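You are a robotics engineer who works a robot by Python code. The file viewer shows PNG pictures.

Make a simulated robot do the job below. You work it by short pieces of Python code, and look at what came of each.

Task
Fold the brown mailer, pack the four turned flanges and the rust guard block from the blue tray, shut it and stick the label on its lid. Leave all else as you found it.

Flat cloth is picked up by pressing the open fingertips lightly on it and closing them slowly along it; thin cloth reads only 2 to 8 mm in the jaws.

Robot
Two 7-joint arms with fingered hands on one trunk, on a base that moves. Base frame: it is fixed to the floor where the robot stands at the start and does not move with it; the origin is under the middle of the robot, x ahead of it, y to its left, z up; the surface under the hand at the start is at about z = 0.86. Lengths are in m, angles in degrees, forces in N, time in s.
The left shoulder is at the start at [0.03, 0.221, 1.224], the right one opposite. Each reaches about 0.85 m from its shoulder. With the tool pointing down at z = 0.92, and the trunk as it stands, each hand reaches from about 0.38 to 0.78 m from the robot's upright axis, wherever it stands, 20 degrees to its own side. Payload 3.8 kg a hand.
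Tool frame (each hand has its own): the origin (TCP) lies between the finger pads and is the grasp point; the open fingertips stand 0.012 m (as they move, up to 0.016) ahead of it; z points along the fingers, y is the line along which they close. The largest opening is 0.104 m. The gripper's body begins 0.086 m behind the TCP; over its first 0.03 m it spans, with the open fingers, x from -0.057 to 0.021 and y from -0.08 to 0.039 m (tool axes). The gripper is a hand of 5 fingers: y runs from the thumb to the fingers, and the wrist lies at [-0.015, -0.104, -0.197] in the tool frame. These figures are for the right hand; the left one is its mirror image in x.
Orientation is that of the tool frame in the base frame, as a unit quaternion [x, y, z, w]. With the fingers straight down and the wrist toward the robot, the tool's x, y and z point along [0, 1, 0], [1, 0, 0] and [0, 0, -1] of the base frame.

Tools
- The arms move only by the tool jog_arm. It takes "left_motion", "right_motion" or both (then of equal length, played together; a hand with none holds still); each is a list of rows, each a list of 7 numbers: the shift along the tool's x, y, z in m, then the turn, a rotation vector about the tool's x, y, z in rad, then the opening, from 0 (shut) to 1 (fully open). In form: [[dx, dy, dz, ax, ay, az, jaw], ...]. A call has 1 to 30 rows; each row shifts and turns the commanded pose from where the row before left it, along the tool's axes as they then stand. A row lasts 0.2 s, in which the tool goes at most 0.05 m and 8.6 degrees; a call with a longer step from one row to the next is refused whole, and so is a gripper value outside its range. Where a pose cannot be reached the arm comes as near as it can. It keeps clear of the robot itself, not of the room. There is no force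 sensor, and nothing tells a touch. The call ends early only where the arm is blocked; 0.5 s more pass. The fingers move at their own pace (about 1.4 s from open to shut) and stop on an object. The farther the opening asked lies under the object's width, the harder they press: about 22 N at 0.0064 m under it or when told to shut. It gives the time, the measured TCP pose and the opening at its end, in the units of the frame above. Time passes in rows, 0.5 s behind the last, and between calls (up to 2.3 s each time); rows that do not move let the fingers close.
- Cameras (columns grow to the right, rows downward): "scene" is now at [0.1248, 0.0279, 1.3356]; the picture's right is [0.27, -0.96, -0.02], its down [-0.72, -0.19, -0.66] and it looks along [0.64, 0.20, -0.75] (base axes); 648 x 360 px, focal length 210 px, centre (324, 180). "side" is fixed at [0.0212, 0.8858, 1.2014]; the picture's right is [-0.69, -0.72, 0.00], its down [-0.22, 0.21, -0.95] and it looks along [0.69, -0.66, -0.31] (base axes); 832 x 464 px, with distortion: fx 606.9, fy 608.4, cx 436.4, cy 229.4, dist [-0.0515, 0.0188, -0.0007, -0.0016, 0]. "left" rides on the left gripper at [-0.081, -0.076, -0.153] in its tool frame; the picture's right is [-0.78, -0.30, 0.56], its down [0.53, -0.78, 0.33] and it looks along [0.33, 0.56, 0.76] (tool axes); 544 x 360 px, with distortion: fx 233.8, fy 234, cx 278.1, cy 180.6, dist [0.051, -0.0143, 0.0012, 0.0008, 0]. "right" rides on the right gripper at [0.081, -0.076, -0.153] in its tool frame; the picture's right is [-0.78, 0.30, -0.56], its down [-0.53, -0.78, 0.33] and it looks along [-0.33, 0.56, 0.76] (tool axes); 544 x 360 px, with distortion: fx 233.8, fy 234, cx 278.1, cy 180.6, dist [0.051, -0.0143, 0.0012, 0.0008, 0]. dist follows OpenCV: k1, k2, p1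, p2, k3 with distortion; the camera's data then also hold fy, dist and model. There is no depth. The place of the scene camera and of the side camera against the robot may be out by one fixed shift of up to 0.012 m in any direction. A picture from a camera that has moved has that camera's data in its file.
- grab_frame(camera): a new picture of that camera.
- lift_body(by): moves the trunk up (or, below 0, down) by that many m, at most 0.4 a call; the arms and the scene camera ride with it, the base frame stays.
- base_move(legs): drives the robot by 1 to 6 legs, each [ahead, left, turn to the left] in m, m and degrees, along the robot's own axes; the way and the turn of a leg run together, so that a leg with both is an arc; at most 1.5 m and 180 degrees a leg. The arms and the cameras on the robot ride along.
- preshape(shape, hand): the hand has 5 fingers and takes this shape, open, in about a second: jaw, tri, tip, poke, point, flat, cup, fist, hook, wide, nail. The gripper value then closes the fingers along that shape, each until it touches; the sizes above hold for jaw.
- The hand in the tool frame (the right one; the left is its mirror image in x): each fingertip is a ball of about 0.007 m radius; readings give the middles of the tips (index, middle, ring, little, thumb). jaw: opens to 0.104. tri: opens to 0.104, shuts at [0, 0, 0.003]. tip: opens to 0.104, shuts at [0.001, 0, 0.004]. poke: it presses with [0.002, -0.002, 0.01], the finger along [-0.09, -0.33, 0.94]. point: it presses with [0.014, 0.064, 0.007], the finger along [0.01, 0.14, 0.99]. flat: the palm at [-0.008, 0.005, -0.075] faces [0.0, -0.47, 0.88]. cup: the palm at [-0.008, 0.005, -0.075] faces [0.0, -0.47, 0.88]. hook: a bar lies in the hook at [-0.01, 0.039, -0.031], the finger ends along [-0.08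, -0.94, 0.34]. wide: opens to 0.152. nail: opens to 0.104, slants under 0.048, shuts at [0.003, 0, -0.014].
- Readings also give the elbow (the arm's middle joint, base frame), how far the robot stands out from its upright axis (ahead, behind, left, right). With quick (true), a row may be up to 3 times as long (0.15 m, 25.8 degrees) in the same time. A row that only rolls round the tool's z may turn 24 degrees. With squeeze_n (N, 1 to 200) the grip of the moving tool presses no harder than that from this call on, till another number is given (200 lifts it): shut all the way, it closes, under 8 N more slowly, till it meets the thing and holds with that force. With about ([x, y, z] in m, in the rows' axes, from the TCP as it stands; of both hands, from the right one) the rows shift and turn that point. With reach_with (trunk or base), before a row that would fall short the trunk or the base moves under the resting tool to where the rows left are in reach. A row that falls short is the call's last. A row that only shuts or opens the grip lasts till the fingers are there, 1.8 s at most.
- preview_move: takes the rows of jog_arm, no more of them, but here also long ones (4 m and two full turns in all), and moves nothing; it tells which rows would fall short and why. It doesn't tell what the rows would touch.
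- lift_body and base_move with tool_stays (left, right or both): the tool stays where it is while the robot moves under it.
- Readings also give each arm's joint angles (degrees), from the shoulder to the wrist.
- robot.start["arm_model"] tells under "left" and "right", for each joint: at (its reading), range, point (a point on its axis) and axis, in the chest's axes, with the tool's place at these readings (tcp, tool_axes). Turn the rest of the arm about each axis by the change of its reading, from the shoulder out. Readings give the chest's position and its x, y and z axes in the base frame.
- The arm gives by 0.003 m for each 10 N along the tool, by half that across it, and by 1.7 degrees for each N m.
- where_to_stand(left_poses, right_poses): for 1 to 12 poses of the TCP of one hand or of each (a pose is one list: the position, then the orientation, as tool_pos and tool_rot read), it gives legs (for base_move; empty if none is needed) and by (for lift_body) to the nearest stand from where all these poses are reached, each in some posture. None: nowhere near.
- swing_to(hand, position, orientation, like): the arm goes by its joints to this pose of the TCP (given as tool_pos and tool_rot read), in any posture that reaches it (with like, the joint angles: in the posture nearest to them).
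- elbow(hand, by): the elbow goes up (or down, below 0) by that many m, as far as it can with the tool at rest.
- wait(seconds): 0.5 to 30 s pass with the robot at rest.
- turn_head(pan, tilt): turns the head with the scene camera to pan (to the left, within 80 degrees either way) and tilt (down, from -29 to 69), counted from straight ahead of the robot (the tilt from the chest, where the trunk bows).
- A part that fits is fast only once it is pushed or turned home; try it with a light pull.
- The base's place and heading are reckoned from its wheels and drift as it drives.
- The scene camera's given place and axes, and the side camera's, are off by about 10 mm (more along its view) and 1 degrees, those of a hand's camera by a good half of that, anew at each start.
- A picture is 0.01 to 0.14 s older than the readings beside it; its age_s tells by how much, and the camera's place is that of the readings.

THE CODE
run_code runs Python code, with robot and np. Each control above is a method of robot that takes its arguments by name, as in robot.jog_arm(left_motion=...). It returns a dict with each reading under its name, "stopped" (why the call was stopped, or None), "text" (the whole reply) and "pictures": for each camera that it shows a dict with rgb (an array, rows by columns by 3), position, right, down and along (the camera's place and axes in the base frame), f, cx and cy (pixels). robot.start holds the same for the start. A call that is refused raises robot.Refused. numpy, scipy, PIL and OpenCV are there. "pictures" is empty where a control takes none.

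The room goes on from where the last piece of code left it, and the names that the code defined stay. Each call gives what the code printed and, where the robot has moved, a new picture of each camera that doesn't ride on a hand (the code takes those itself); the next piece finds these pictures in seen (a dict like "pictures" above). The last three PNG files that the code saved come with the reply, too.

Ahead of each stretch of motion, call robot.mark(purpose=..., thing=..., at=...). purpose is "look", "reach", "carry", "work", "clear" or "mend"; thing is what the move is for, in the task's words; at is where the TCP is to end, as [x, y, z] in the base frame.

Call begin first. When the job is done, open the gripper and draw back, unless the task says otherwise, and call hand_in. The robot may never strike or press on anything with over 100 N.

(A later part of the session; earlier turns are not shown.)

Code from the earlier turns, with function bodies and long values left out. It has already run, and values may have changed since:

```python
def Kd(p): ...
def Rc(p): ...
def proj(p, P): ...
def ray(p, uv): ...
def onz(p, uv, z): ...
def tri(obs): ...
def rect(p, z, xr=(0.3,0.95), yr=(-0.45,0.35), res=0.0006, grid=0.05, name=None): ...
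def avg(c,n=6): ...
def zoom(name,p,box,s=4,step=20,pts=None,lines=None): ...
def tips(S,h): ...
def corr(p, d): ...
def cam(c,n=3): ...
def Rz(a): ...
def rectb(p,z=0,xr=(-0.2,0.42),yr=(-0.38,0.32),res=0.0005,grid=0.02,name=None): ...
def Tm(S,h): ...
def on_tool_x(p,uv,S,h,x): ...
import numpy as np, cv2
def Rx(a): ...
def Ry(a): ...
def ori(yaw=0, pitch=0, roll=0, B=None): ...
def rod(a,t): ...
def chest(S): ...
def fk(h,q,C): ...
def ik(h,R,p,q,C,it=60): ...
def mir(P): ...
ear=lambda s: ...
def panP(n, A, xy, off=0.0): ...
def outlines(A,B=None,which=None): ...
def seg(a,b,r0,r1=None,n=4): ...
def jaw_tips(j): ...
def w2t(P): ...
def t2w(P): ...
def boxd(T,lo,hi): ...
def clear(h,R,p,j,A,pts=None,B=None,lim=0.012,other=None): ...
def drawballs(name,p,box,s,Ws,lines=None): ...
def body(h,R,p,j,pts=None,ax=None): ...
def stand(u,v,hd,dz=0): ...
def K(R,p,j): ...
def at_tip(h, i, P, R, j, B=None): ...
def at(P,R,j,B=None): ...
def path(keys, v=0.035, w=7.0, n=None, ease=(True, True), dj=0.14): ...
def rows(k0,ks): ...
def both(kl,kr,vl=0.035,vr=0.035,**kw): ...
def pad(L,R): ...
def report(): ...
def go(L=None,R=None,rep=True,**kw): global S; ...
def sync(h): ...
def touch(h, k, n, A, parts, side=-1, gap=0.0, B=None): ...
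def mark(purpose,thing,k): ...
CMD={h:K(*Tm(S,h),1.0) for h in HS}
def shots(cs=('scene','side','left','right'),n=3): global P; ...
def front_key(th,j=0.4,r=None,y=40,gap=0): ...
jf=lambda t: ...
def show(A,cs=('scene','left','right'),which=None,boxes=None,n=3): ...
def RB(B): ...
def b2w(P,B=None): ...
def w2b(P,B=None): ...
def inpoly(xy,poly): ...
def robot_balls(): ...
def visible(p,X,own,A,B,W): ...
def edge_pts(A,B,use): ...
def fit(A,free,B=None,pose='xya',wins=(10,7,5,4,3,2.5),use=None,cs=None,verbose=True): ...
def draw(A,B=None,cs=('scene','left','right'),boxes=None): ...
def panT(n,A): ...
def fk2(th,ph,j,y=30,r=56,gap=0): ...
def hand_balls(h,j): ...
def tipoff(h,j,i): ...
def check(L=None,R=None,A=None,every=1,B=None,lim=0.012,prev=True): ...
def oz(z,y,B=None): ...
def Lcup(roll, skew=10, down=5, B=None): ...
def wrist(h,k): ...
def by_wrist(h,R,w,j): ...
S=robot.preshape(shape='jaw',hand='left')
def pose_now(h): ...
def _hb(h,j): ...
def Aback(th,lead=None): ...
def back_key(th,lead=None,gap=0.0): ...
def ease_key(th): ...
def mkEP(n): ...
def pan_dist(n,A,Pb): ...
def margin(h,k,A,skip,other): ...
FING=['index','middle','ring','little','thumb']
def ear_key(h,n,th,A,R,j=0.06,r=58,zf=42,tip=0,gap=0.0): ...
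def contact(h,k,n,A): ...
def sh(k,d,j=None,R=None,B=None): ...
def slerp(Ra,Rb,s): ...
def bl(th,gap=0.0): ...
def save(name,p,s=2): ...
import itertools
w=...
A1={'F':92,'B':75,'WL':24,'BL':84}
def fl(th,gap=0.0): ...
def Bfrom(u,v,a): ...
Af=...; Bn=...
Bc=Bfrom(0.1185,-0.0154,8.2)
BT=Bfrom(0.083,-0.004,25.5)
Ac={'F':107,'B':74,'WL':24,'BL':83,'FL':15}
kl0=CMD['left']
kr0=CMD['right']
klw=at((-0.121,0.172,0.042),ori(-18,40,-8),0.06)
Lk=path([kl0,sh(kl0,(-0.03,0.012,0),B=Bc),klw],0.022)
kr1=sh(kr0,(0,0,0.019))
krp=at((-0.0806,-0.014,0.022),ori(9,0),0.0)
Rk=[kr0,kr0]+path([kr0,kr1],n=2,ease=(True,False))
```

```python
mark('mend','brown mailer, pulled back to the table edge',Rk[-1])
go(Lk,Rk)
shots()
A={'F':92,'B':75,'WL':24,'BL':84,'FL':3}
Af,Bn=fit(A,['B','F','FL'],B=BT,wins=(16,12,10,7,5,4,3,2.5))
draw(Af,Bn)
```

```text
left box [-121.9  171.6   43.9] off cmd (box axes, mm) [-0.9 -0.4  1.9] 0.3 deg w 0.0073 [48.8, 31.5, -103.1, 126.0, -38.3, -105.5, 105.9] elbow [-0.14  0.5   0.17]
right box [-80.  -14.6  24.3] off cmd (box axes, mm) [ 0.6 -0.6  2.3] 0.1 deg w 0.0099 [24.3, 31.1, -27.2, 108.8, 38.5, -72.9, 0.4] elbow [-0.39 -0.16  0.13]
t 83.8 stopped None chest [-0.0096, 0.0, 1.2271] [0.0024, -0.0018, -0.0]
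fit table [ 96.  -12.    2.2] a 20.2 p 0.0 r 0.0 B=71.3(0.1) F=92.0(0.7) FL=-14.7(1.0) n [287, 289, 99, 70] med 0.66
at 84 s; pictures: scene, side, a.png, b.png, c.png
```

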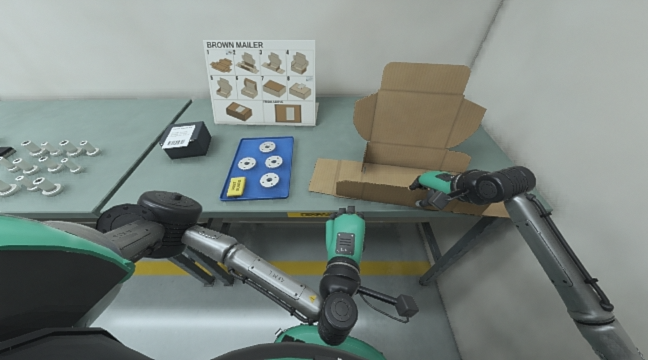

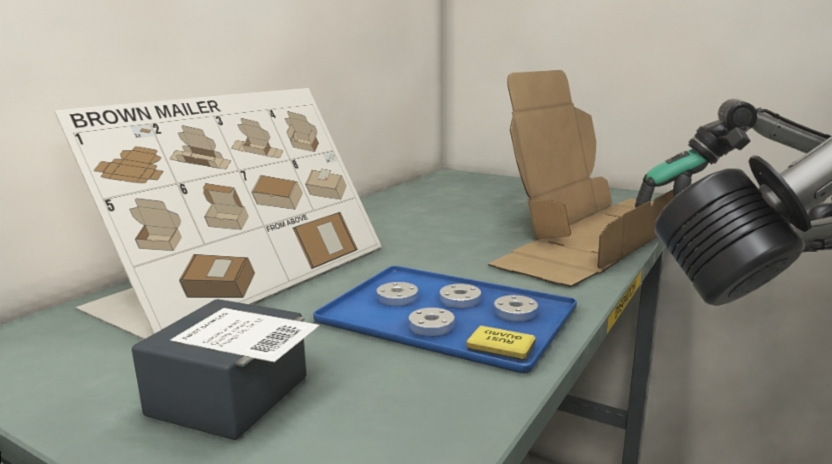

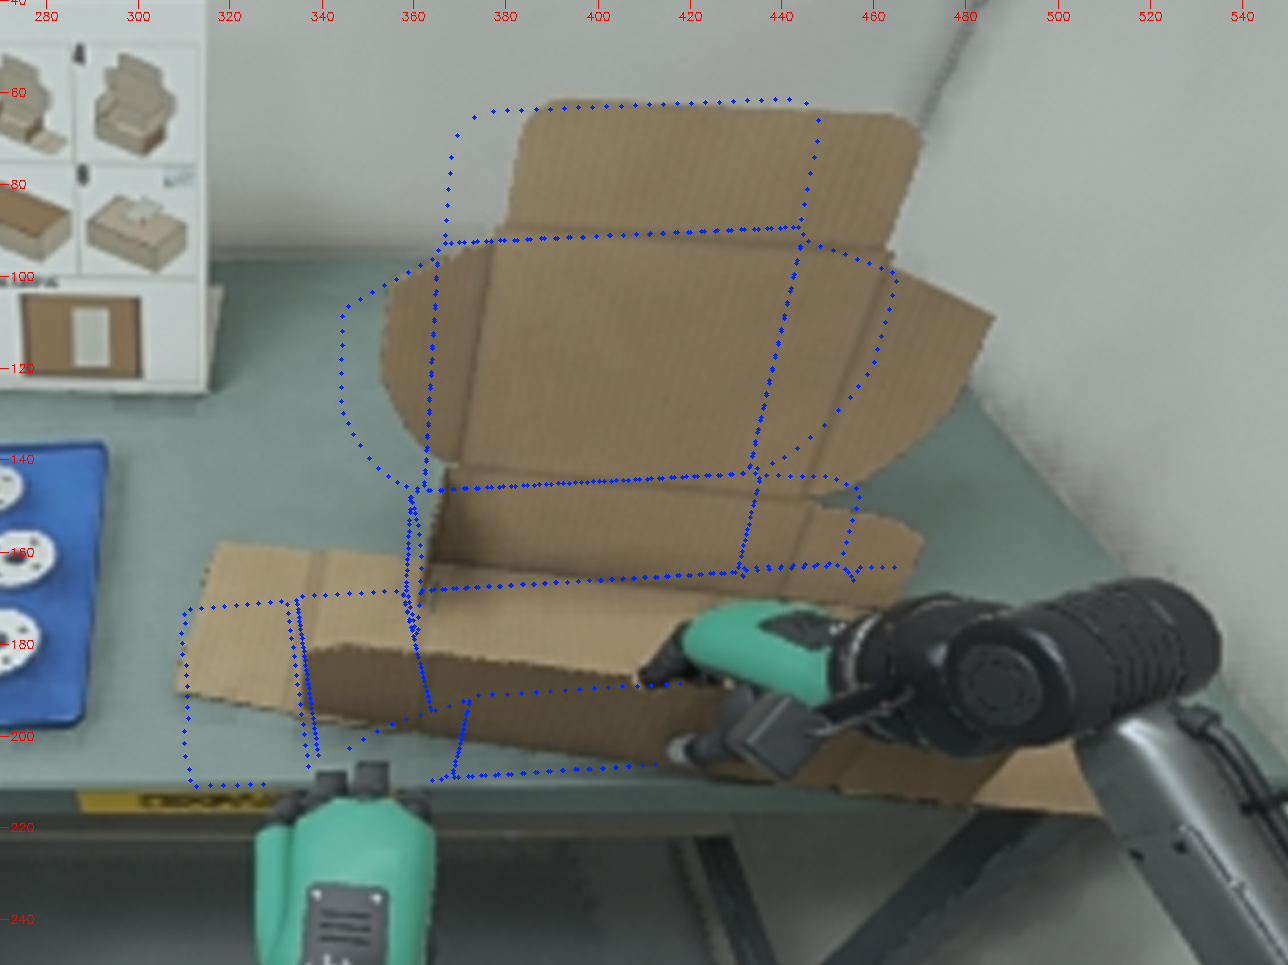

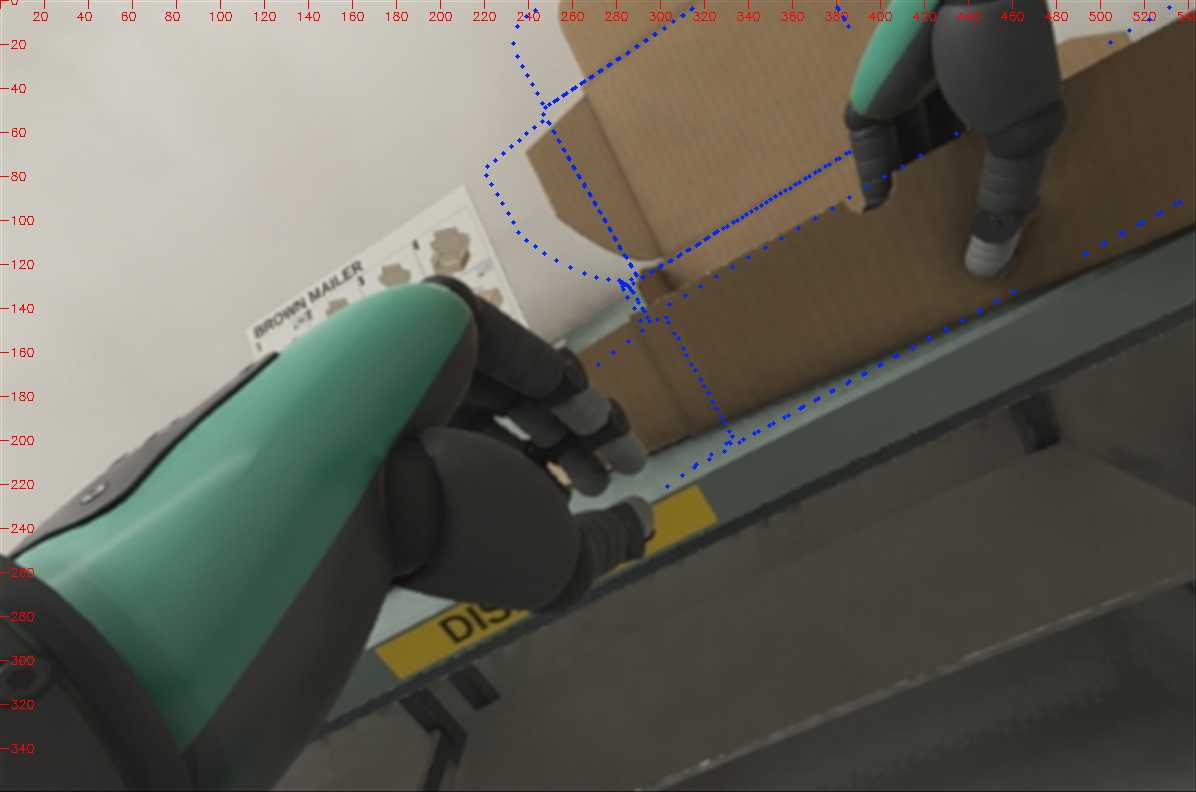

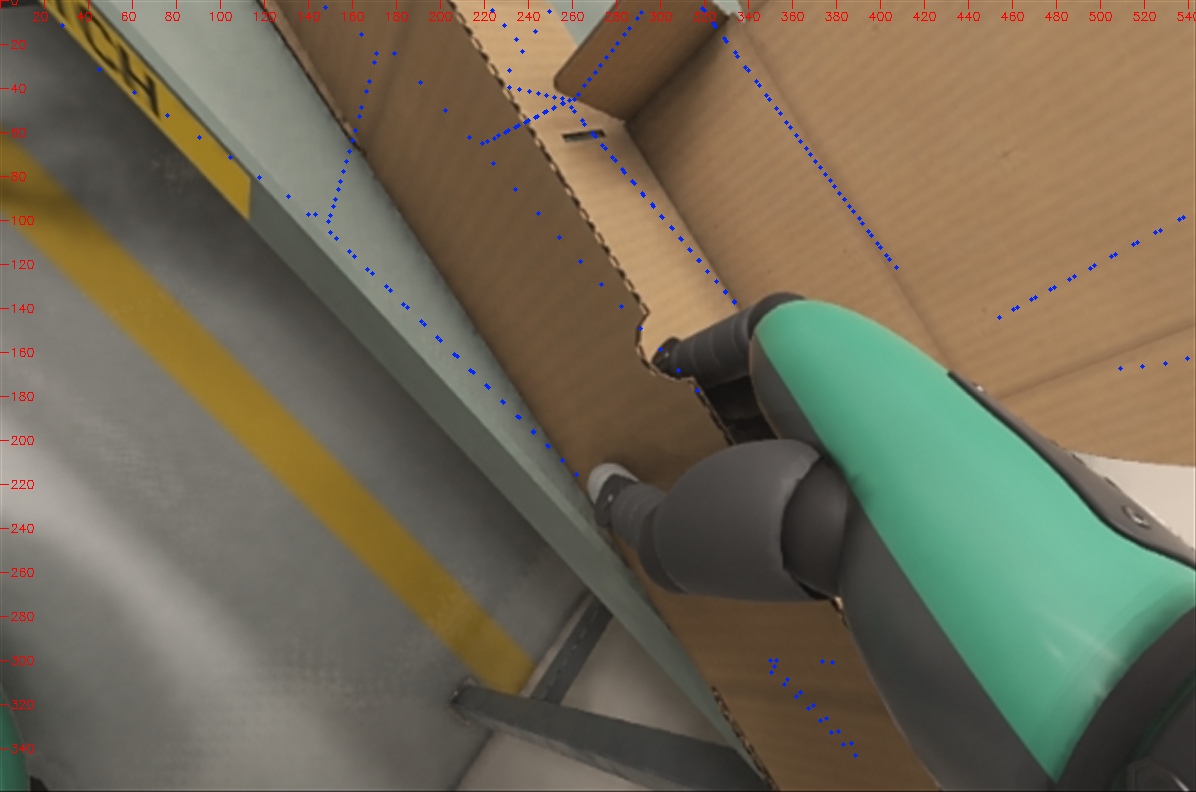

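```python
A={'F':92,'B':75,'WL':24,'BL':84,'FL':3}
for u,v,a in [(0.095,-0.015,4),(0.09,-0.02,2)]:
    Af,Bn=fit(A,['B','F','FL'],B=Bfrom(u,v,a),wins=(16,12,10,7,5,4,3,2.5))
draw(Af,Bn)
print(S['right_fingertips'])
print((w2b(tips(S,'right'),Bn)*1000).round(0))
```

```text
fit table [ 96.5 -12.8   2.2] a 6.0 p 0.0 r 0.0 B=73.1(0.1) F=93.3(0.3) FL=4.0(0.4) n [617, 622, 227, 214] med 0.51
fit table [ 96.5 -12.8   2.2] a 6.0 p 0.0 r 0.0 B=73.1(0.1) F=93.3(0.3) FL=4.0(0.4) n [617, 622, 227, 214] med 0.51
[[0.0054, 0.0207, 0.0031], [-0.0117, 0.0135, 0.0039], [-0.0274, 0.0152, 0.0001], [-0.0433, 0.0164, -0.013], [0.0016, 0.0052, -0.0008]]
[[-70. -19.  21.]
 [-68. -38.  20.]
 [-59. -51.  24.]
 [-50. -64.  37.]
 [-82. -30.  25.]]
at 84 s; pictures: a.png, b.png, c.png
```

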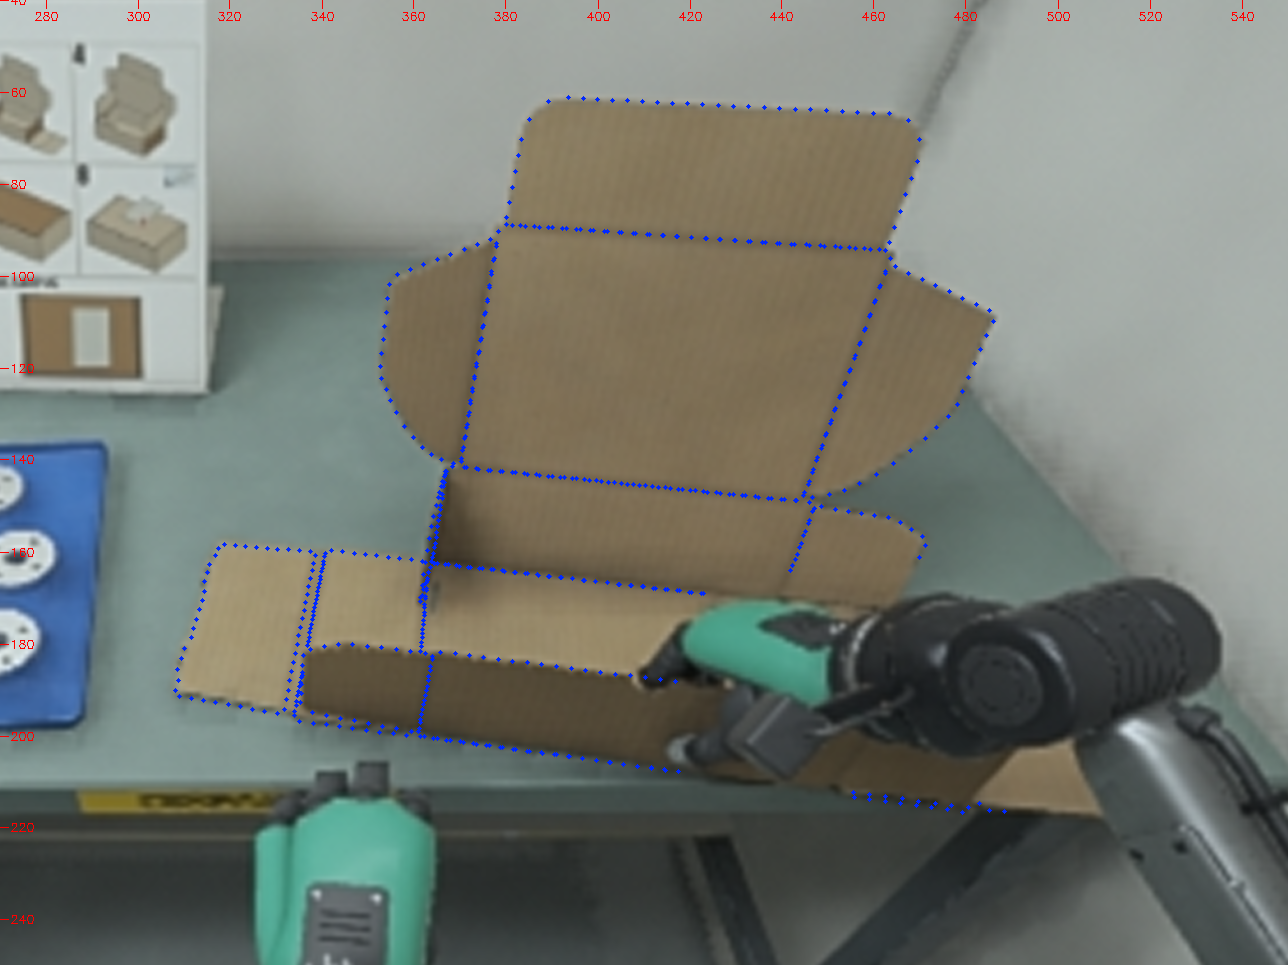

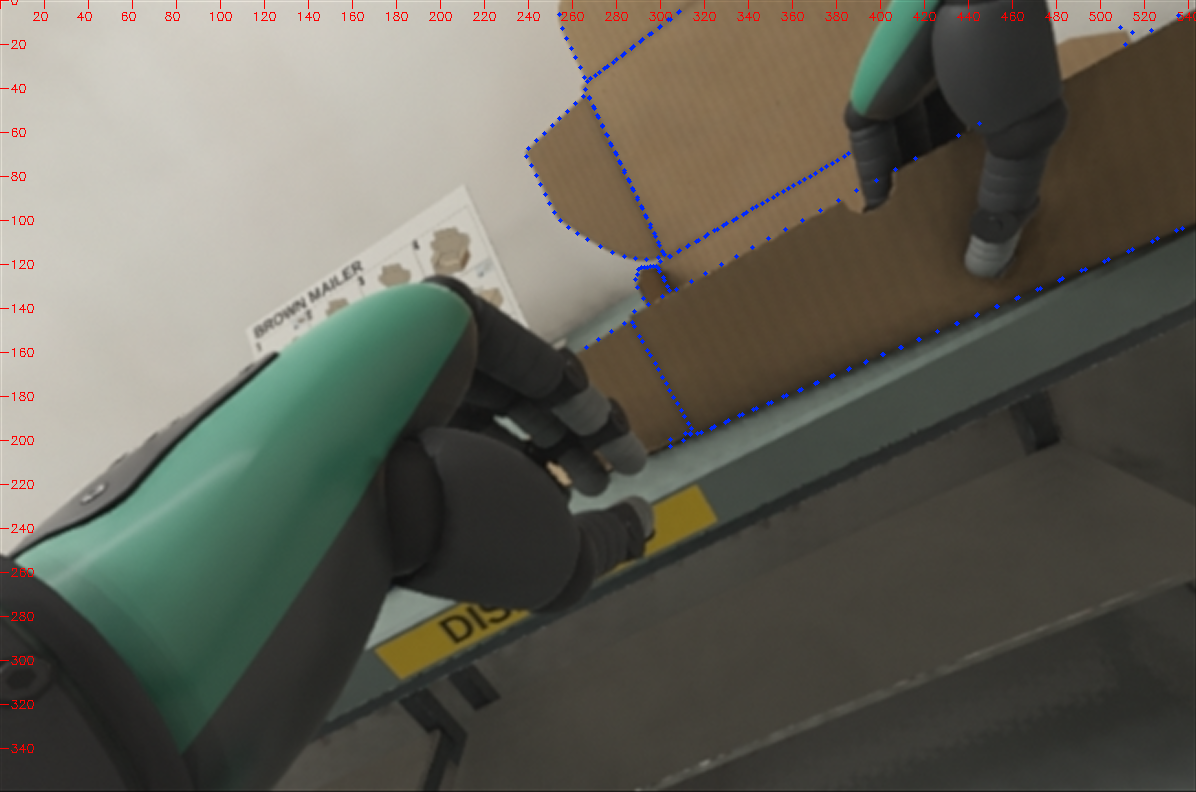

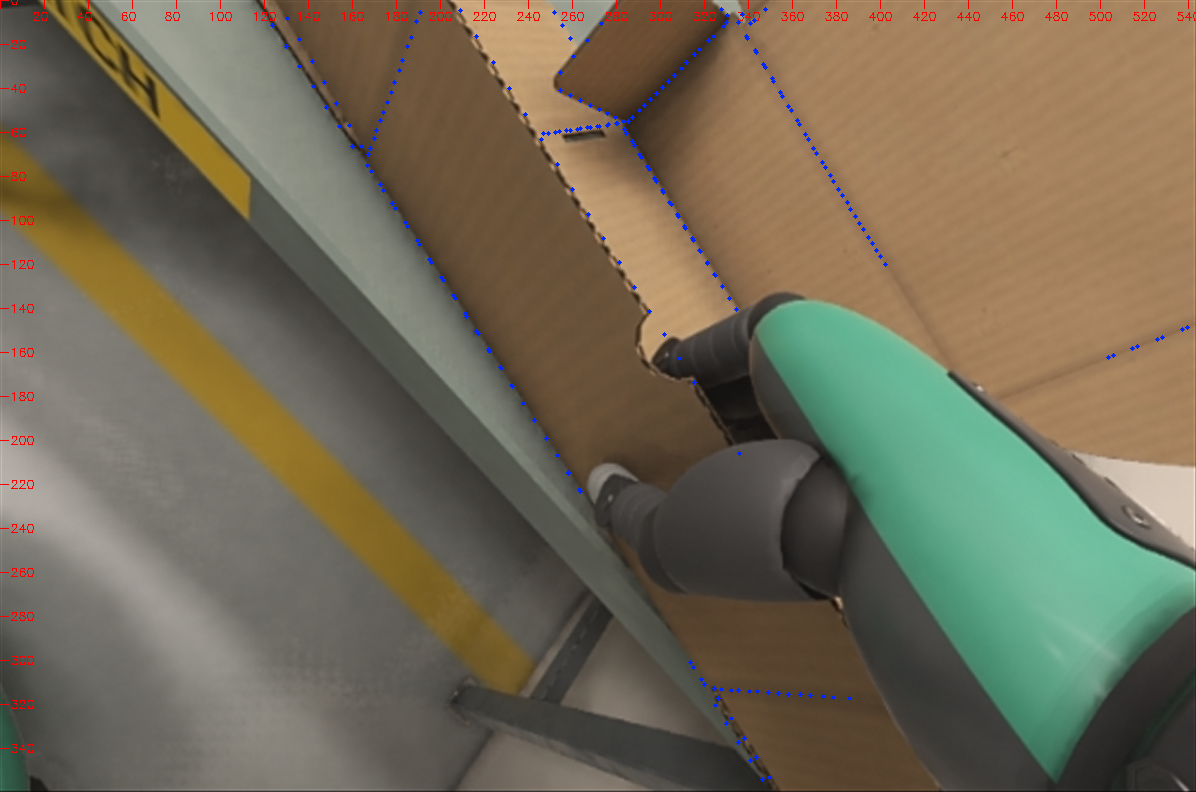

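```python
print(FING)
Bc=dict(o=Bn['o'].copy(),a=Bn['a']); BT=Bfrom(0.0835,0.001,25.5); BOX=BT
A2={'F':93,'B':73,'WL':24,'BL':84,'FL':4}
W,lab=body('left',*CMD['left']); print(sorted(set(lab)))
# holder after the turn
khp=at_tip('right',1,(-0.035,-0.04,0.007-0.0095),ori(5,8),1.0)
WRH=body('right',*khp)[0]
def flt(th,gap=0.0,j=0.25,F=85):
    A=dict(A2); A['F']=F; A['FL']=th
    R=ori(np.interp(th,[0,60,128],[-12,-55,-98]),10,0)
    k=at_tip('left',4,panP('FL',A,(-(79.5+34),120.5+np.interp(th,[0,60],[52,58])),-0.009),R,j)
    return touch('left',k,'FL',A,['thumb_tip','thumb'],gap=gap),A
def mg(h,k,A,n,other):
    W,lab=body(h,*k); Pb=w2b(W[:,:3]); d=pan_dist(n,A,Pb)-W[:,3]; f=np.array([not l.startswith('thumb') for l in lab]); i=np.where(f,d,1).argmin()
    return (round(d[i]*1000),lab[i])
for t in [0,20,45,70,95,115,130]:
    k,A=flt(t); print(t,(w2b(k[1])*1000).round(0),contact('left',k,'FL',A),margin('left',k,A,['FL'],WRH),mg('left',k,A,'FL',WRH))
```

```text
['index', 'middle', 'ring', 'little', 'thumb']
['cam', 'index', 'index_tip', 'little', 'little_tip', 'middle', 'middle_tip', 'palm', 'ring', 'ring_tip', 'thumb', 'thumb_tip', 'wrist']
0 [-72. 168.  38.] ('thumb_tip', array([-114.,  172.])) (np.float64(0.00786513531764801), 'other/cam') (21, 'index_tip')
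20 [-55. 165.  40.] ('thumb_tip', array([-113.,  175.])) (np.float64(0.025635020359230827), 'OL/thumb_tip') (22, 'index_tip')
45 [-35. 153.  42.] ('thumb_tip', array([-113.,  177.])) (np.float64(0.016636266936887294), 'BL/ring') (23, 'middle_tip')
70 [-22. 131.  43.] ('thumb_tip', array([-114.,  179.])) (np.float64(-0.0036770254707913586), 'BL/ring_tip') (21, 'middle_tip')
95 [-20. 105.  44.] ('thumb_tip', array([-113.,  179.])) (np.float64(0.023651353905824662), 'BL/little_tip') (19, 'middle_tip')
115 [-26.  84.  44.] ('thumb_tip', array([-114.,  179.])) (np.float64(0.029687221416031646), 'base/thumb_tip') (17, 'middle_tip')
130 [-35.  70.  43.] ('thumb_tip', array([-114.,  178.])) (np.float64(0.02915280568246504), 'base/thumb_tip') (16, 'middle_tip')
at 84 s; pictures: none, as the robot has not moved
```

```python
def flt(th,r,j,dy,p,ro,zf=34,gap=0.0,F=85):
    A=dict(A2); A['F']=F; A['FL']=th
    R=ori(-th+dy,p,ro)
    k=at_tip('left',4,panP('FL',A,(-(79.5+zf),120.5+r),-0.009),R,j)
    return touch('left',k,'FL',A,['thumb_tip','thumb'],gap=gap),A
res=[]
for r,j,dy,p,ro in itertools.product([42,50],[0.12,0.2],[-10,5,20],[0,15],[-20,0,20]):
    m=1;g=99
    for th in [40,55,70,85,100]:
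        k,A=flt(th,r,j,dy,p,ro); mm=margin('left',k,A,['FL'],WRH); g=min(g,mg('left',k,A,'FL',WRH)[0])
        if mm[0]<m: m,w=mm
    res.append((round(m*1000,1),w,r,j,dy,p,ro,g,contact('left',k,'FL',A)))
for x in sorted(res,key=lambda x:-x[0])[:25]: print(x)
```

```text
(np.float64(12.9), 'BL/little_tip', 42, 0.2, -10, 15, 0, 15, ('thumb_tip', array([-114.,  162.])))
(np.float64(12.9), 'F/index', 50, 0.12, -10, 15, 20, 8, ('thumb_tip', array([-113.,  170.])))
(np.float64(11.4), 'BL/little_tip', 42, 0.12, -10, 15, 0, 8, ('thumb_tip', array([-114.,  162.])))
(np.float64(11.2), 'BL/little_tip', 42, 0.12, 5, 15, 0, 7, ('thumb_tip', array([-114.,  162.])))
(np.float64(11.0), 'F/index', 50, 0.2, -10, 15, 20, 14, ('thumb_tip', array([-113.,  170.])))
(np.float64(10.5), 'other/cam', 50, 0.12, 5, 15, 20, 7, ('thumb_tip', array([-113.,  170.])))
(np.float64(9.8), 'BL/little_tip', 42, 0.12, -10, 0, 0, 9, ('thumb_tip', array([-114.,  162.])))
(np.float64(9.4), 'BL/little', 42, 0.2, -10, 0, 0, 17, ('thumb_tip', array([-114.,  162.])))
(np.float64(9.3), 'F/index', 50, 0.12, -10, 0, 20, 9, ('thumb_tip', array([-113.,  170.])))
(np.float64(7.8), 'F/index', 50, 0.2, -10, 0, 20, 17, ('thumb_tip', array([-113.,  170.])))
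(np.float64(7.4), 'other/cam', 50, 0.2, 5, 15, 20, 15, ('thumb_tip', array([-113.,  170.])))
(np.float64(6.7), 'BL/little_tip', 42, 0.2, 5, 15, 0, 15, ('thumb_tip', array([-114.,  162.])))
(np.float64(5.6), 'other/cam', 42, 0.12, 5, 15, 20, 7, ('thumb_tip', array([-114.,  162.])))
(np.float64(5.6), 'BL/little_tip', 50, 0.12, 5, 15, 0, 8, ('thumb_tip', array([-113.,  170.])))
(np.float64(5.4), 'BL/little_tip', 50, 0.2, -10, 15, 0, 15, ('thumb_tip', array([-113.,  170.])))
(np.float64(5.1), 'F/index', 42, 0.12, -10, 15, 20, 8, ('thumb_tip', array([-114.,  162.])))
(np.float64(5.1), 'BL/little', 42, 0.12, 5, 0, 0, 9, ('thumb_tip', array([-114.,  162.])))
(np.float64(4.8), 'BL/little', 50, 0.2, -10, 0, 0, 17, ('thumb_tip', array([-113.,  170.])))
(np.float64(4.4), 'BL/little_tip', 50, 0.12, -10, 15, 0, 8, ('thumb_tip', array([-113.,  170.])))
(np.float64(4.2), 'BL/little_tip', 42, 0.12, 20, 15, 0, -1, ('ring_tip', array([-121.,  198.])))
(np.float64(3.8), 'BL/little_tip', 42, 0.2, 20, 15, 0, 7, ('thumb_tip', array([-114.,  162.])))
(np.float64(3.4), 'F/index', 42, 0.2, -10, 15, 20, 14, ('thumb_tip', array([-114.,  162.])))
(np.float64(2.5), 'F/index', 42, 0.12, -10, 0, 20, 9, ('thumb_tip', array([-114.,  162.])))
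(np.float64(2.4), 'other/cam', 42, 0.2, 5, 15, 20, 15, ('thumb_tip', array([-114.,  162.])))
(np.float64(2.3), 'BL/little_tip', 50, 0.12, -10, 0, 0, 9, ('thumb_tip', array([-113.,  170.])))
at 84 s; pictures: none, as the robot has not moved
```

```python
piv=np.array([-0.080,-0.030,0.0])
pw0=b2w(piv,Bc); pw1=b2w(piv,BT); print((pw1-pw0)*1000)
def Bint(s):
    a=Bc['a']+(BT['a']-Bc['a'])*s; p=pw0+(pw1-pw0)*min(s,1); return dict(o=p-Rz(a)@piv,a=a)
def pullk(s,j,gap):
    B=Bint(s); R=ori(-10,15,8,B=B)
    k=at((-0.09,0.160,0.040),R,j,B)
    return touch('left',k,'FL',dict(A2,FL=0),['index','middle','ring','index_tip','middle_tip','ring_tip'],side=1,gap=gap,B=B)
k2=pullk(0,0.4,0.013); print((w2b(k2[1],Bc)*1000).round(0))
k1=sh(k2,(-0.004,0.004,0.056),B=Bc)
km=at((-0.125,0.150,0.088),ori(-5,26,2,B=Bc),0.3,Bc)
print((w2b(CMD['left'][1],Bc)*1000).round(0))
LA=path([CMD['left'],km,k1,sh(k2,(0,0,0.02),B=Bc),k2],0.026,ease=(True,False))
LP=path([k2,pullk(0.1,0.33,0.0),pullk(0.4,0.28,-0.005),pullk(0.7,0.25,-0.007),pullk(1.0,0.25,-0.007)],0.018,ease=(False,True))
kr=CMD['right']; kre=K(kr[0],kr[1]+(pw1-pw0),0.0)
RP=[kr]*(len(LA)+1)+path([kr,kre],n=len(LP)-1)
print(len(LA),len(LP))
check(LA,None,A2,B=Bc,lim=0.012,prev=False)
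check(LA+LP,RP,A2,every=100,B=BT,lim=0.012)
```

```text
[  0.8146 -13.5782   0.    ]
[-75. 160.  39.]
[-186.  128.   42.]
9 6
0 l [-179.  131.   50.] j0.10 [  49.   34. -100.  128.  -36. -103.  103.]  
1 l [-166.  136.   64.] j0.16 [  50.   36.  -96.  131.  -30. -100.   98.]  
2 l [-149.  142.   77.] j0.23 [ 53.  39. -91. 133. -20. -96.  92.]  
3 l [-130.  148.   86.] j0.28 [ 55.  41. -86. 132. -10. -93.  87.]  
4 l [-108.  156.   91.] j0.34 [ 59.  42. -82. 130.   1. -89.  80.]  
5 l [-84. 163.  95.] j0.39 [ 62.  42. -79. 125.  12. -86.  72.]  OTHER/cam 34
6 l [-77. 163.  89.] j0.40 [ 63.  41. -79. 123.  13. -85.  71.]  OTHER/cam 30
7 l [-75. 160.  62.] j0.40 [ 61.  41. -81. 120.  10. -83.  73.]  OTHER/cam 23
8 l [-75. 160.  39.] j0.40 [ 59.  40. -83. 118.   7. -81.  74.]  OTHER/cam 26
0 l [-115.  167.   50.] j0.10 [  49.   34. -100.  128.  -36. -103.  103.]  
0 r [-82. -19.  22.] j0.00 [ 24.  31. -27. 109.  39. -73.   0.]  base/index_tip 11, F/index_tip -6
14 l [-92. 160.  40.] j0.25 [  53.   24.  -84.  119.   -1. -112.   88.]  FL/index -8, OTHER/cam 10
14 r [-87. -31.  22.] j0.00 [ 24.  34. -28. 109.  41. -71.   0.]  base/middle_tip 11, F/middle_tip -8, OTHER/cam 10
every row is in reach
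at 84 s; pictures: scene, side
```

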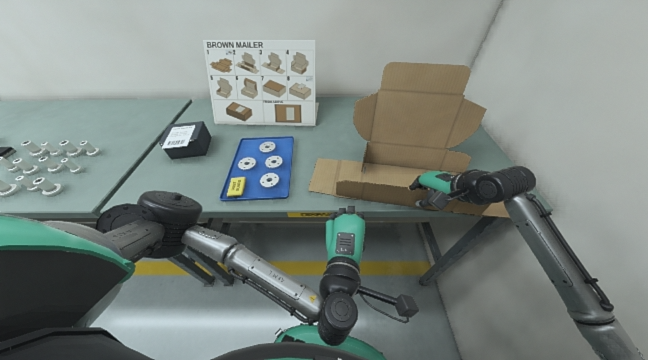

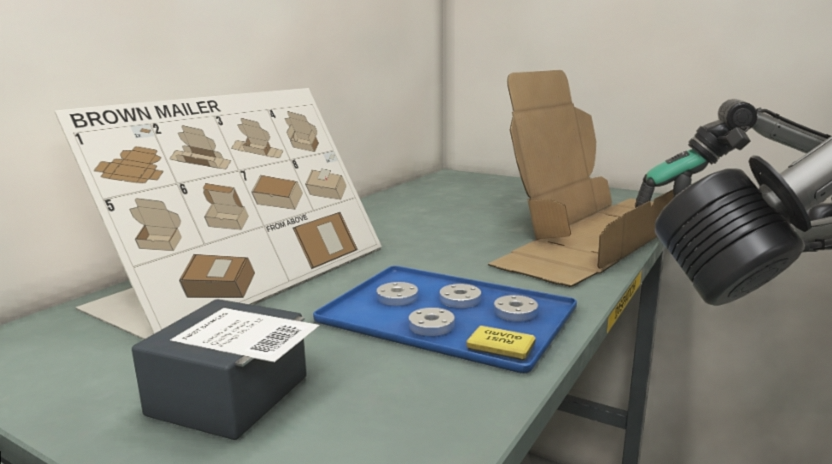

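```python
def pullk(s,j,gap):
    B=Bint(s); R=ori(-12-15*s,13,0,B=B)
    k=at((-0.09,0.164,0.038),R,j,B)
    return touch('left',k,'FL',dict(A2,FL=0),['index','middle','ring'],side=1,gap=gap,B=B)
k2=pullk(0,0.4,0.013); print((w2b(k2[1],Bc)*1000).round(0))
k1=sh(k2,(-0.006,0.002,0.058),B=Bc)
km=at((-0.130,0.150,0.088),ori(-3,26,-4,B=Bc),0.3,Bc)
LA=path([CMD['left'],km,k1,sh(k2,(0,0,0.025),B=Bc),k2],0.024,ease=(True,False))
LP=path([k2,pullk(0.1,0.33,0.0),pullk(0.4,0.28,-0.005),pullk(0.7,0.25,-0.007),pullk(1.0,0.25,-0.007)],0.016,ease=(False,True))
RP=[kr]*(len(LA)+1)+path([kr,kre],n=len(LP)-1)
print(len(LA),len(LP))
check(LA,None,A2,B=Bc,lim=0.012,prev=False)
check(LA+LP,RP,A2,every=100,B=BT,lim=0.012)
```

```text
[-77. 164.  37.]
9 6
0 l [-179.  131.   51.] j0.10 [  48.   34. -100.  128.  -36. -103.  104.]  
1 l [-165.  137.   66.] j0.17 [  50.   37.  -95.  131.  -29. -100.  100.]  
2 l [-148.  143.   80.] j0.24 [ 52.  40. -90. 133. -19. -95.  95.]  
3 l [-130.  150.   88.] j0.30 [ 55.  43. -85. 133.  -9. -91.  91.]  
4 l [-108.  158.   92.] j0.35 [ 58.  46. -80. 131.   5. -84.  84.]  
5 l [-88. 165.  95.] j0.39 [ 62.  47. -77. 127.  18. -78.  75.]  
6 l [-79. 165.  88.] j0.40 [ 62.  47. -77. 125.  19. -76.  74.]  
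7 l [-77. 164.  60.] j0.40 [ 60.  46. -79. 122.  15. -73.  75.]  
8 l [-77. 164.  37.] j0.40 [ 58.  46. -81. 120.  12. -71.  76.]  FL/index 12
0 l [-115.  168.   51.] j0.10 [  48.   34. -100.  128.  -36. -103.  104.]  
0 r [-82. -19.  22.] j0.00 [ 24.  31. -27. 109.  39. -73.   0.]  base/index_tip 11, F/index_tip -6
14 l [-90. 164.  38.] j0.25 [ 53.  40. -84. 129.   3. -88.  84.]  FL/index -9
14 r [-87. -31.  22.] j0.00 [ 24.  34. -28. 109.  41. -71.   0.]  base/middle_tip 11, F/middle_tip -8
every row is in reach
at 84 s; pictures: scene, side
```

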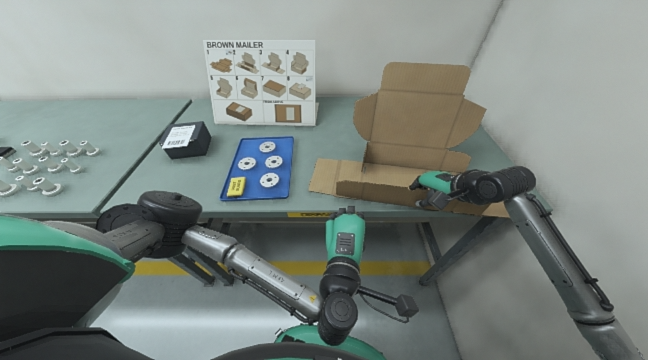

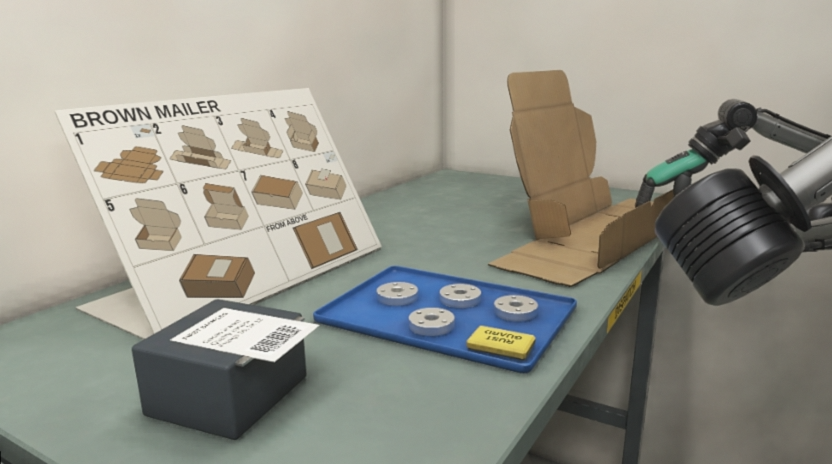

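```python
mark('mend','brown mailer, turned back so its left flap overhangs',LP[-1])
go(LA+LP,RP)
shots()
A={'F':92,'B':73,'WL':24,'BL':84,'FL':0}
for a in (25,20):
    Af,Bn=fit(A,['B','F','FL'],B=Bint((a-6)/19.5),wins=(16,12,10,7,5,4,3,2.5))
draw(Af,Bn)
```

```text
left box [-91.  164.3  39.3] off cmd (box axes, mm) [-1.1  0.3  1.3] 0.3 deg w 0.0262 [55.9, 39.7, -85.9, 129.4, 4.6, -88.8, 85.9] elbow [-0.11  0.53  0.22]
right box [-88.6 -33.   24.7] off cmd (box axes, mm) [-1.6 -1.5  2.7] 0.1 deg w 0.0093 [23.8, 32.7, -25.7, 109.0, 40.5, -72.7, -1.0] elbow [-0.4  -0.17  0.14]
t 87.3 stopped None chest [-0.0093, -0.0002, 1.2269] [0.0024, -0.0018, -0.0]
fit table [83.2 -1.2  2.2] a 25.2 p 0.0 r 0.0 B=73.4(0.1) F=92.6(0.3) FL=-5.3(0.9) n [509, 470, 286, 223] med 0.48
fit table [83.2 -1.2  2.2] a 25.2 p 0.0 r 0.0 B=73.4(0.1) F=92.6(0.3) FL=-5.4(0.9) n [510, 470, 286, 223] med 0.48
at 87 s; pictures: scene, side, a.png, b.png, c.png
```

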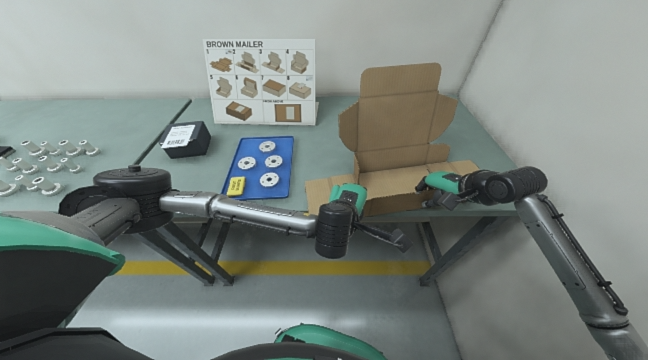

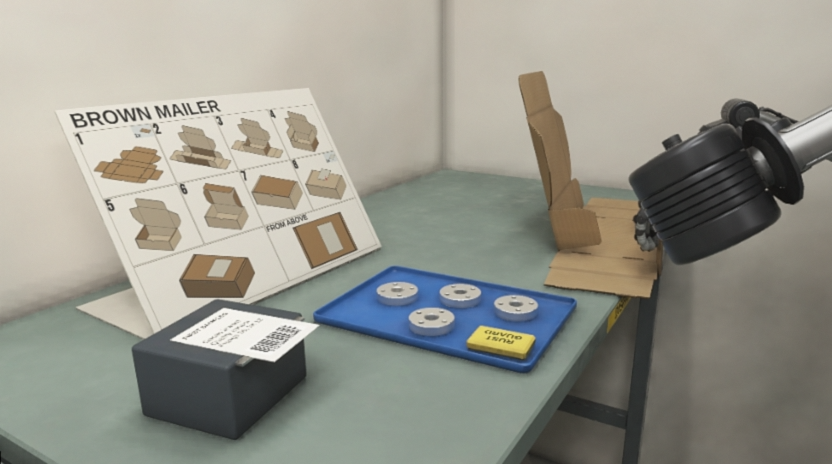

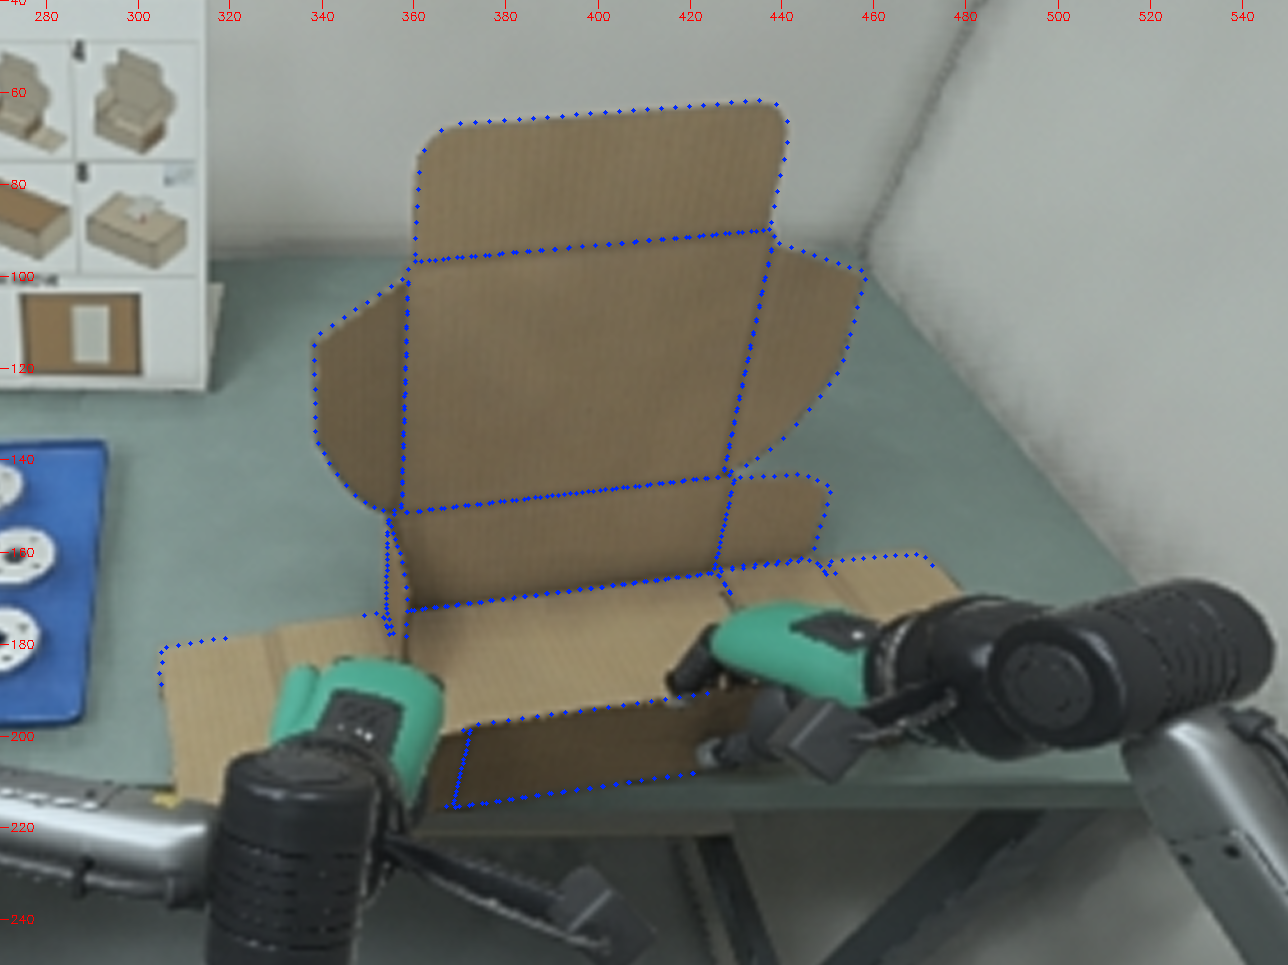

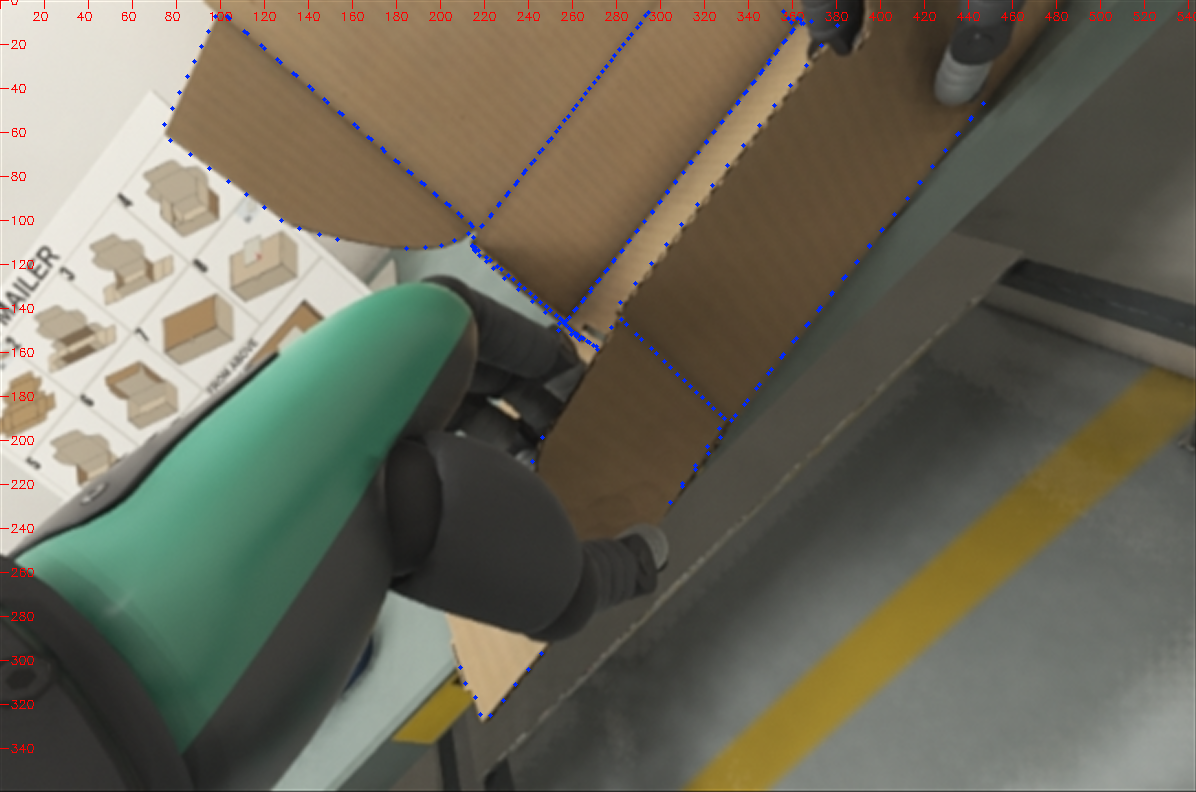

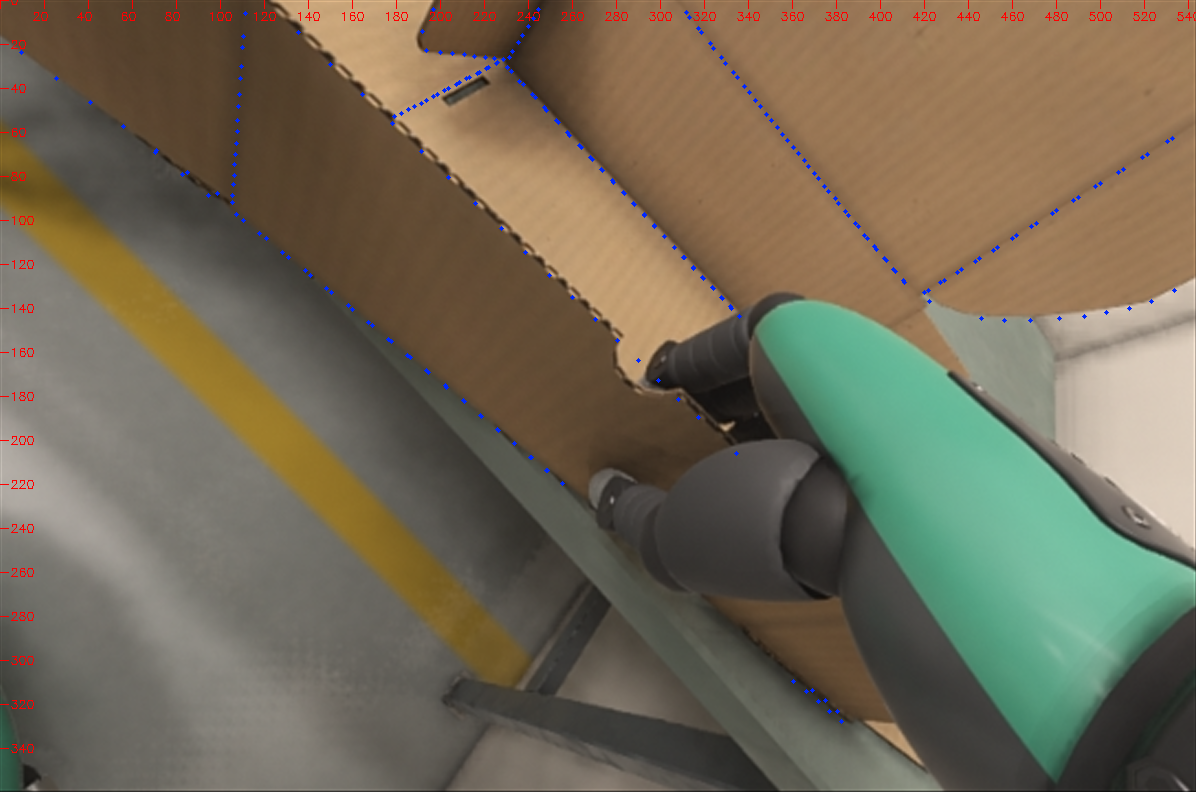

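```python
BOX=dict(o=Bn['o'].copy(),a=Bn['a'])
kr=CMD['right']
kh0=at_tip('right',1,(-0.034,-0.04,0.007+0.003),ori(6,0),1.0)
kh1=at_tip('right',1,(-0.034,-0.04,0.007-0.007),ori(6,1),1.0)
khp=at_tip('right',1,(-0.034,-0.04,0.007-0.0095),ori(6,8),1.0)
Rk=[K(kr[0],kr[1],j) for j in (0.14,0.28,0.42)]
for s,j in zip([0.2,0.5,0.8,1.0],[0.56,0.7,0.85,1.0]): Rk.append(K(slerp(kr[0],kh0[0],s),kr[1]+(kh0[1]-kr[1])*s,j))
Rk+=[kh0,kh1]+path([kh1,khp],n=2)
def flt(th,gap=0.0,F=85):
    A=dict(A2); A['F']=F; A['FL']=th
    R=ori(np.interp(th,[0,45,70,100,130],[-28,-55,-78,-97,-108]),np.interp(th,[0,45],[13,15]),np.interp(th,[0,45,90,130],[0,10,10,0]))
    k=at_tip('left',4,panP('FL',A,(-(79.5+33),120.5+np.interp(th,[0,90,130],[47,47,52])),-0.009),R,np.interp(th,[0,40],[0.25,0.18]))
    return touch('left',k,'FL',A,['thumb'],gap=gap),A
WRH=body('right',*khp)[0]
for t in [0,20,45,60,70,85,100,115,130]:
    k,A=flt(t); print(t,(w2b(k[1])*1000).round(0),contact('left',k,'FL',A),margin('left',k,A,['FL'],WRH),mg('left',k,A,'FL',WRH))
kl=CMD['left']; kn=flt(0,0.008)[0]; print((w2b(kn[1])*1000).round(0),mg('left',kn,flt(0)[1],'FL',WRH),mg('left',kn,dict(A2,FL=3),'FL',WRH))
Lk=path([kl,kn],n=3)
check(Lk,Rk,dict(A2,FL=3),every=2,lim=0.006)
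```

```text
0 [-74. 158.  38.] ('thumb_tip', array([-112.,  167.])) (np.float64(0.024795825369407692), 'OL/thumb_tip') (16, 'index_tip')
20 [-62. 156.  40.] ('thumb_tip', array([-112.,  167.])) (np.float64(0.024430162523755634), 'OL/thumb_tip') (15, 'index_tip')
45 [-48. 146.  41.] ('thumb_tip', array([-112.,  167.])) (np.float64(0.026110142030572277), 'OL/thumb_tip') (14, 'index_tip')
60 [-42. 137.  42.] ('thumb_tip', array([-113.,  168.])) (np.float64(0.01547461173238555), 'BL/little_tip') (14, 'index_tip')
70 [-39. 129.  42.] ('thumb_tip', array([-113.,  168.])) (np.float64(0.012684356212717168), 'BL/little_tip') (14, 'index_tip')
85 [-37. 118.  43.] ('thumb_tip', array([-113.,  168.])) (np.float64(0.022318628700159163), 'BL/little_tip') (15, 'index_tip')
100 [-36. 105.  43.] ('thumb_tip', array([-113.,  169.])) (np.float64(0.026507416260599777), 'F/index') (14, 'ring_tip')
115 [-37.  92.  43.] ('thumb_tip', array([-113.,  171.])) (np.float64(0.026634438940455293), 'F/index') (11, 'ring_tip')
130 [-42.  79.  43.] ('thumb_tip', array([-112.,  172.])) (np.float64(0.022479191800651062), 'F/index') (9, 'middle_tip')
[-82. 158.  38.] (8, 'index_tip') (0, 'index')
0 l [-87. 163.  38.] j0.25 [ 56.  40. -86. 129.   5. -88.  85.]  FL/index -6
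0 r [-86. -30.  22.] j0.14 [ 24.  33. -26. 109.  40. -72.  -1.]  F/index_tip -3
2 l [-82. 158.  38.] j0.25 [ 56.  39. -85. 127.   5. -86.  84.]  FL/index -0
2 r [-86. -30.  22.] j0.42 [ 24.  33. -26. 109.  40. -72.  -1.]  
4 l [-82. 158.  38.] j0.25 [ 56.  39. -85. 127.   5. -86.  84.]  FL/index -0
4 r [-90. -32.  18.] j0.70 [ 23.  33. -26. 109.  39. -72.   1.]  F/index 6
6 l [-82. 158.  38.] j0.25 [ 56.  39. -85. 127.   5. -86.  84.]  FL/index -0
6 r [-94. -35.  14.] j1.00 [ 21.  34. -26. 110.  38. -71.   3.]  table/middle_tip 5, base/middle_tip 3, F/index 2
8 l [-82. 158.  38.] j0.25 [ 56.  39. -85. 127.   5. -86.  84.]  FL/index -0
8 r [-94. -35.   3.] j1.00 [ 20.  34. -26. 109.  38. -68.   2.]  table/middle_tip -5, base/middle_tip -7, F/index -2
10 l [-82. 158.  38.] j0.25 [ 55.  39. -85. 127.   5. -86.  84.]  FL/index -0
10 r [-94. -35.  -7.] j1.00 [ 14.  35. -24. 111.  37. -58.   1.]  table/middle_tip -7, base/index_tip -8, F/ring -10
every row is in reach
at 87 s; pictures: scene, side
```

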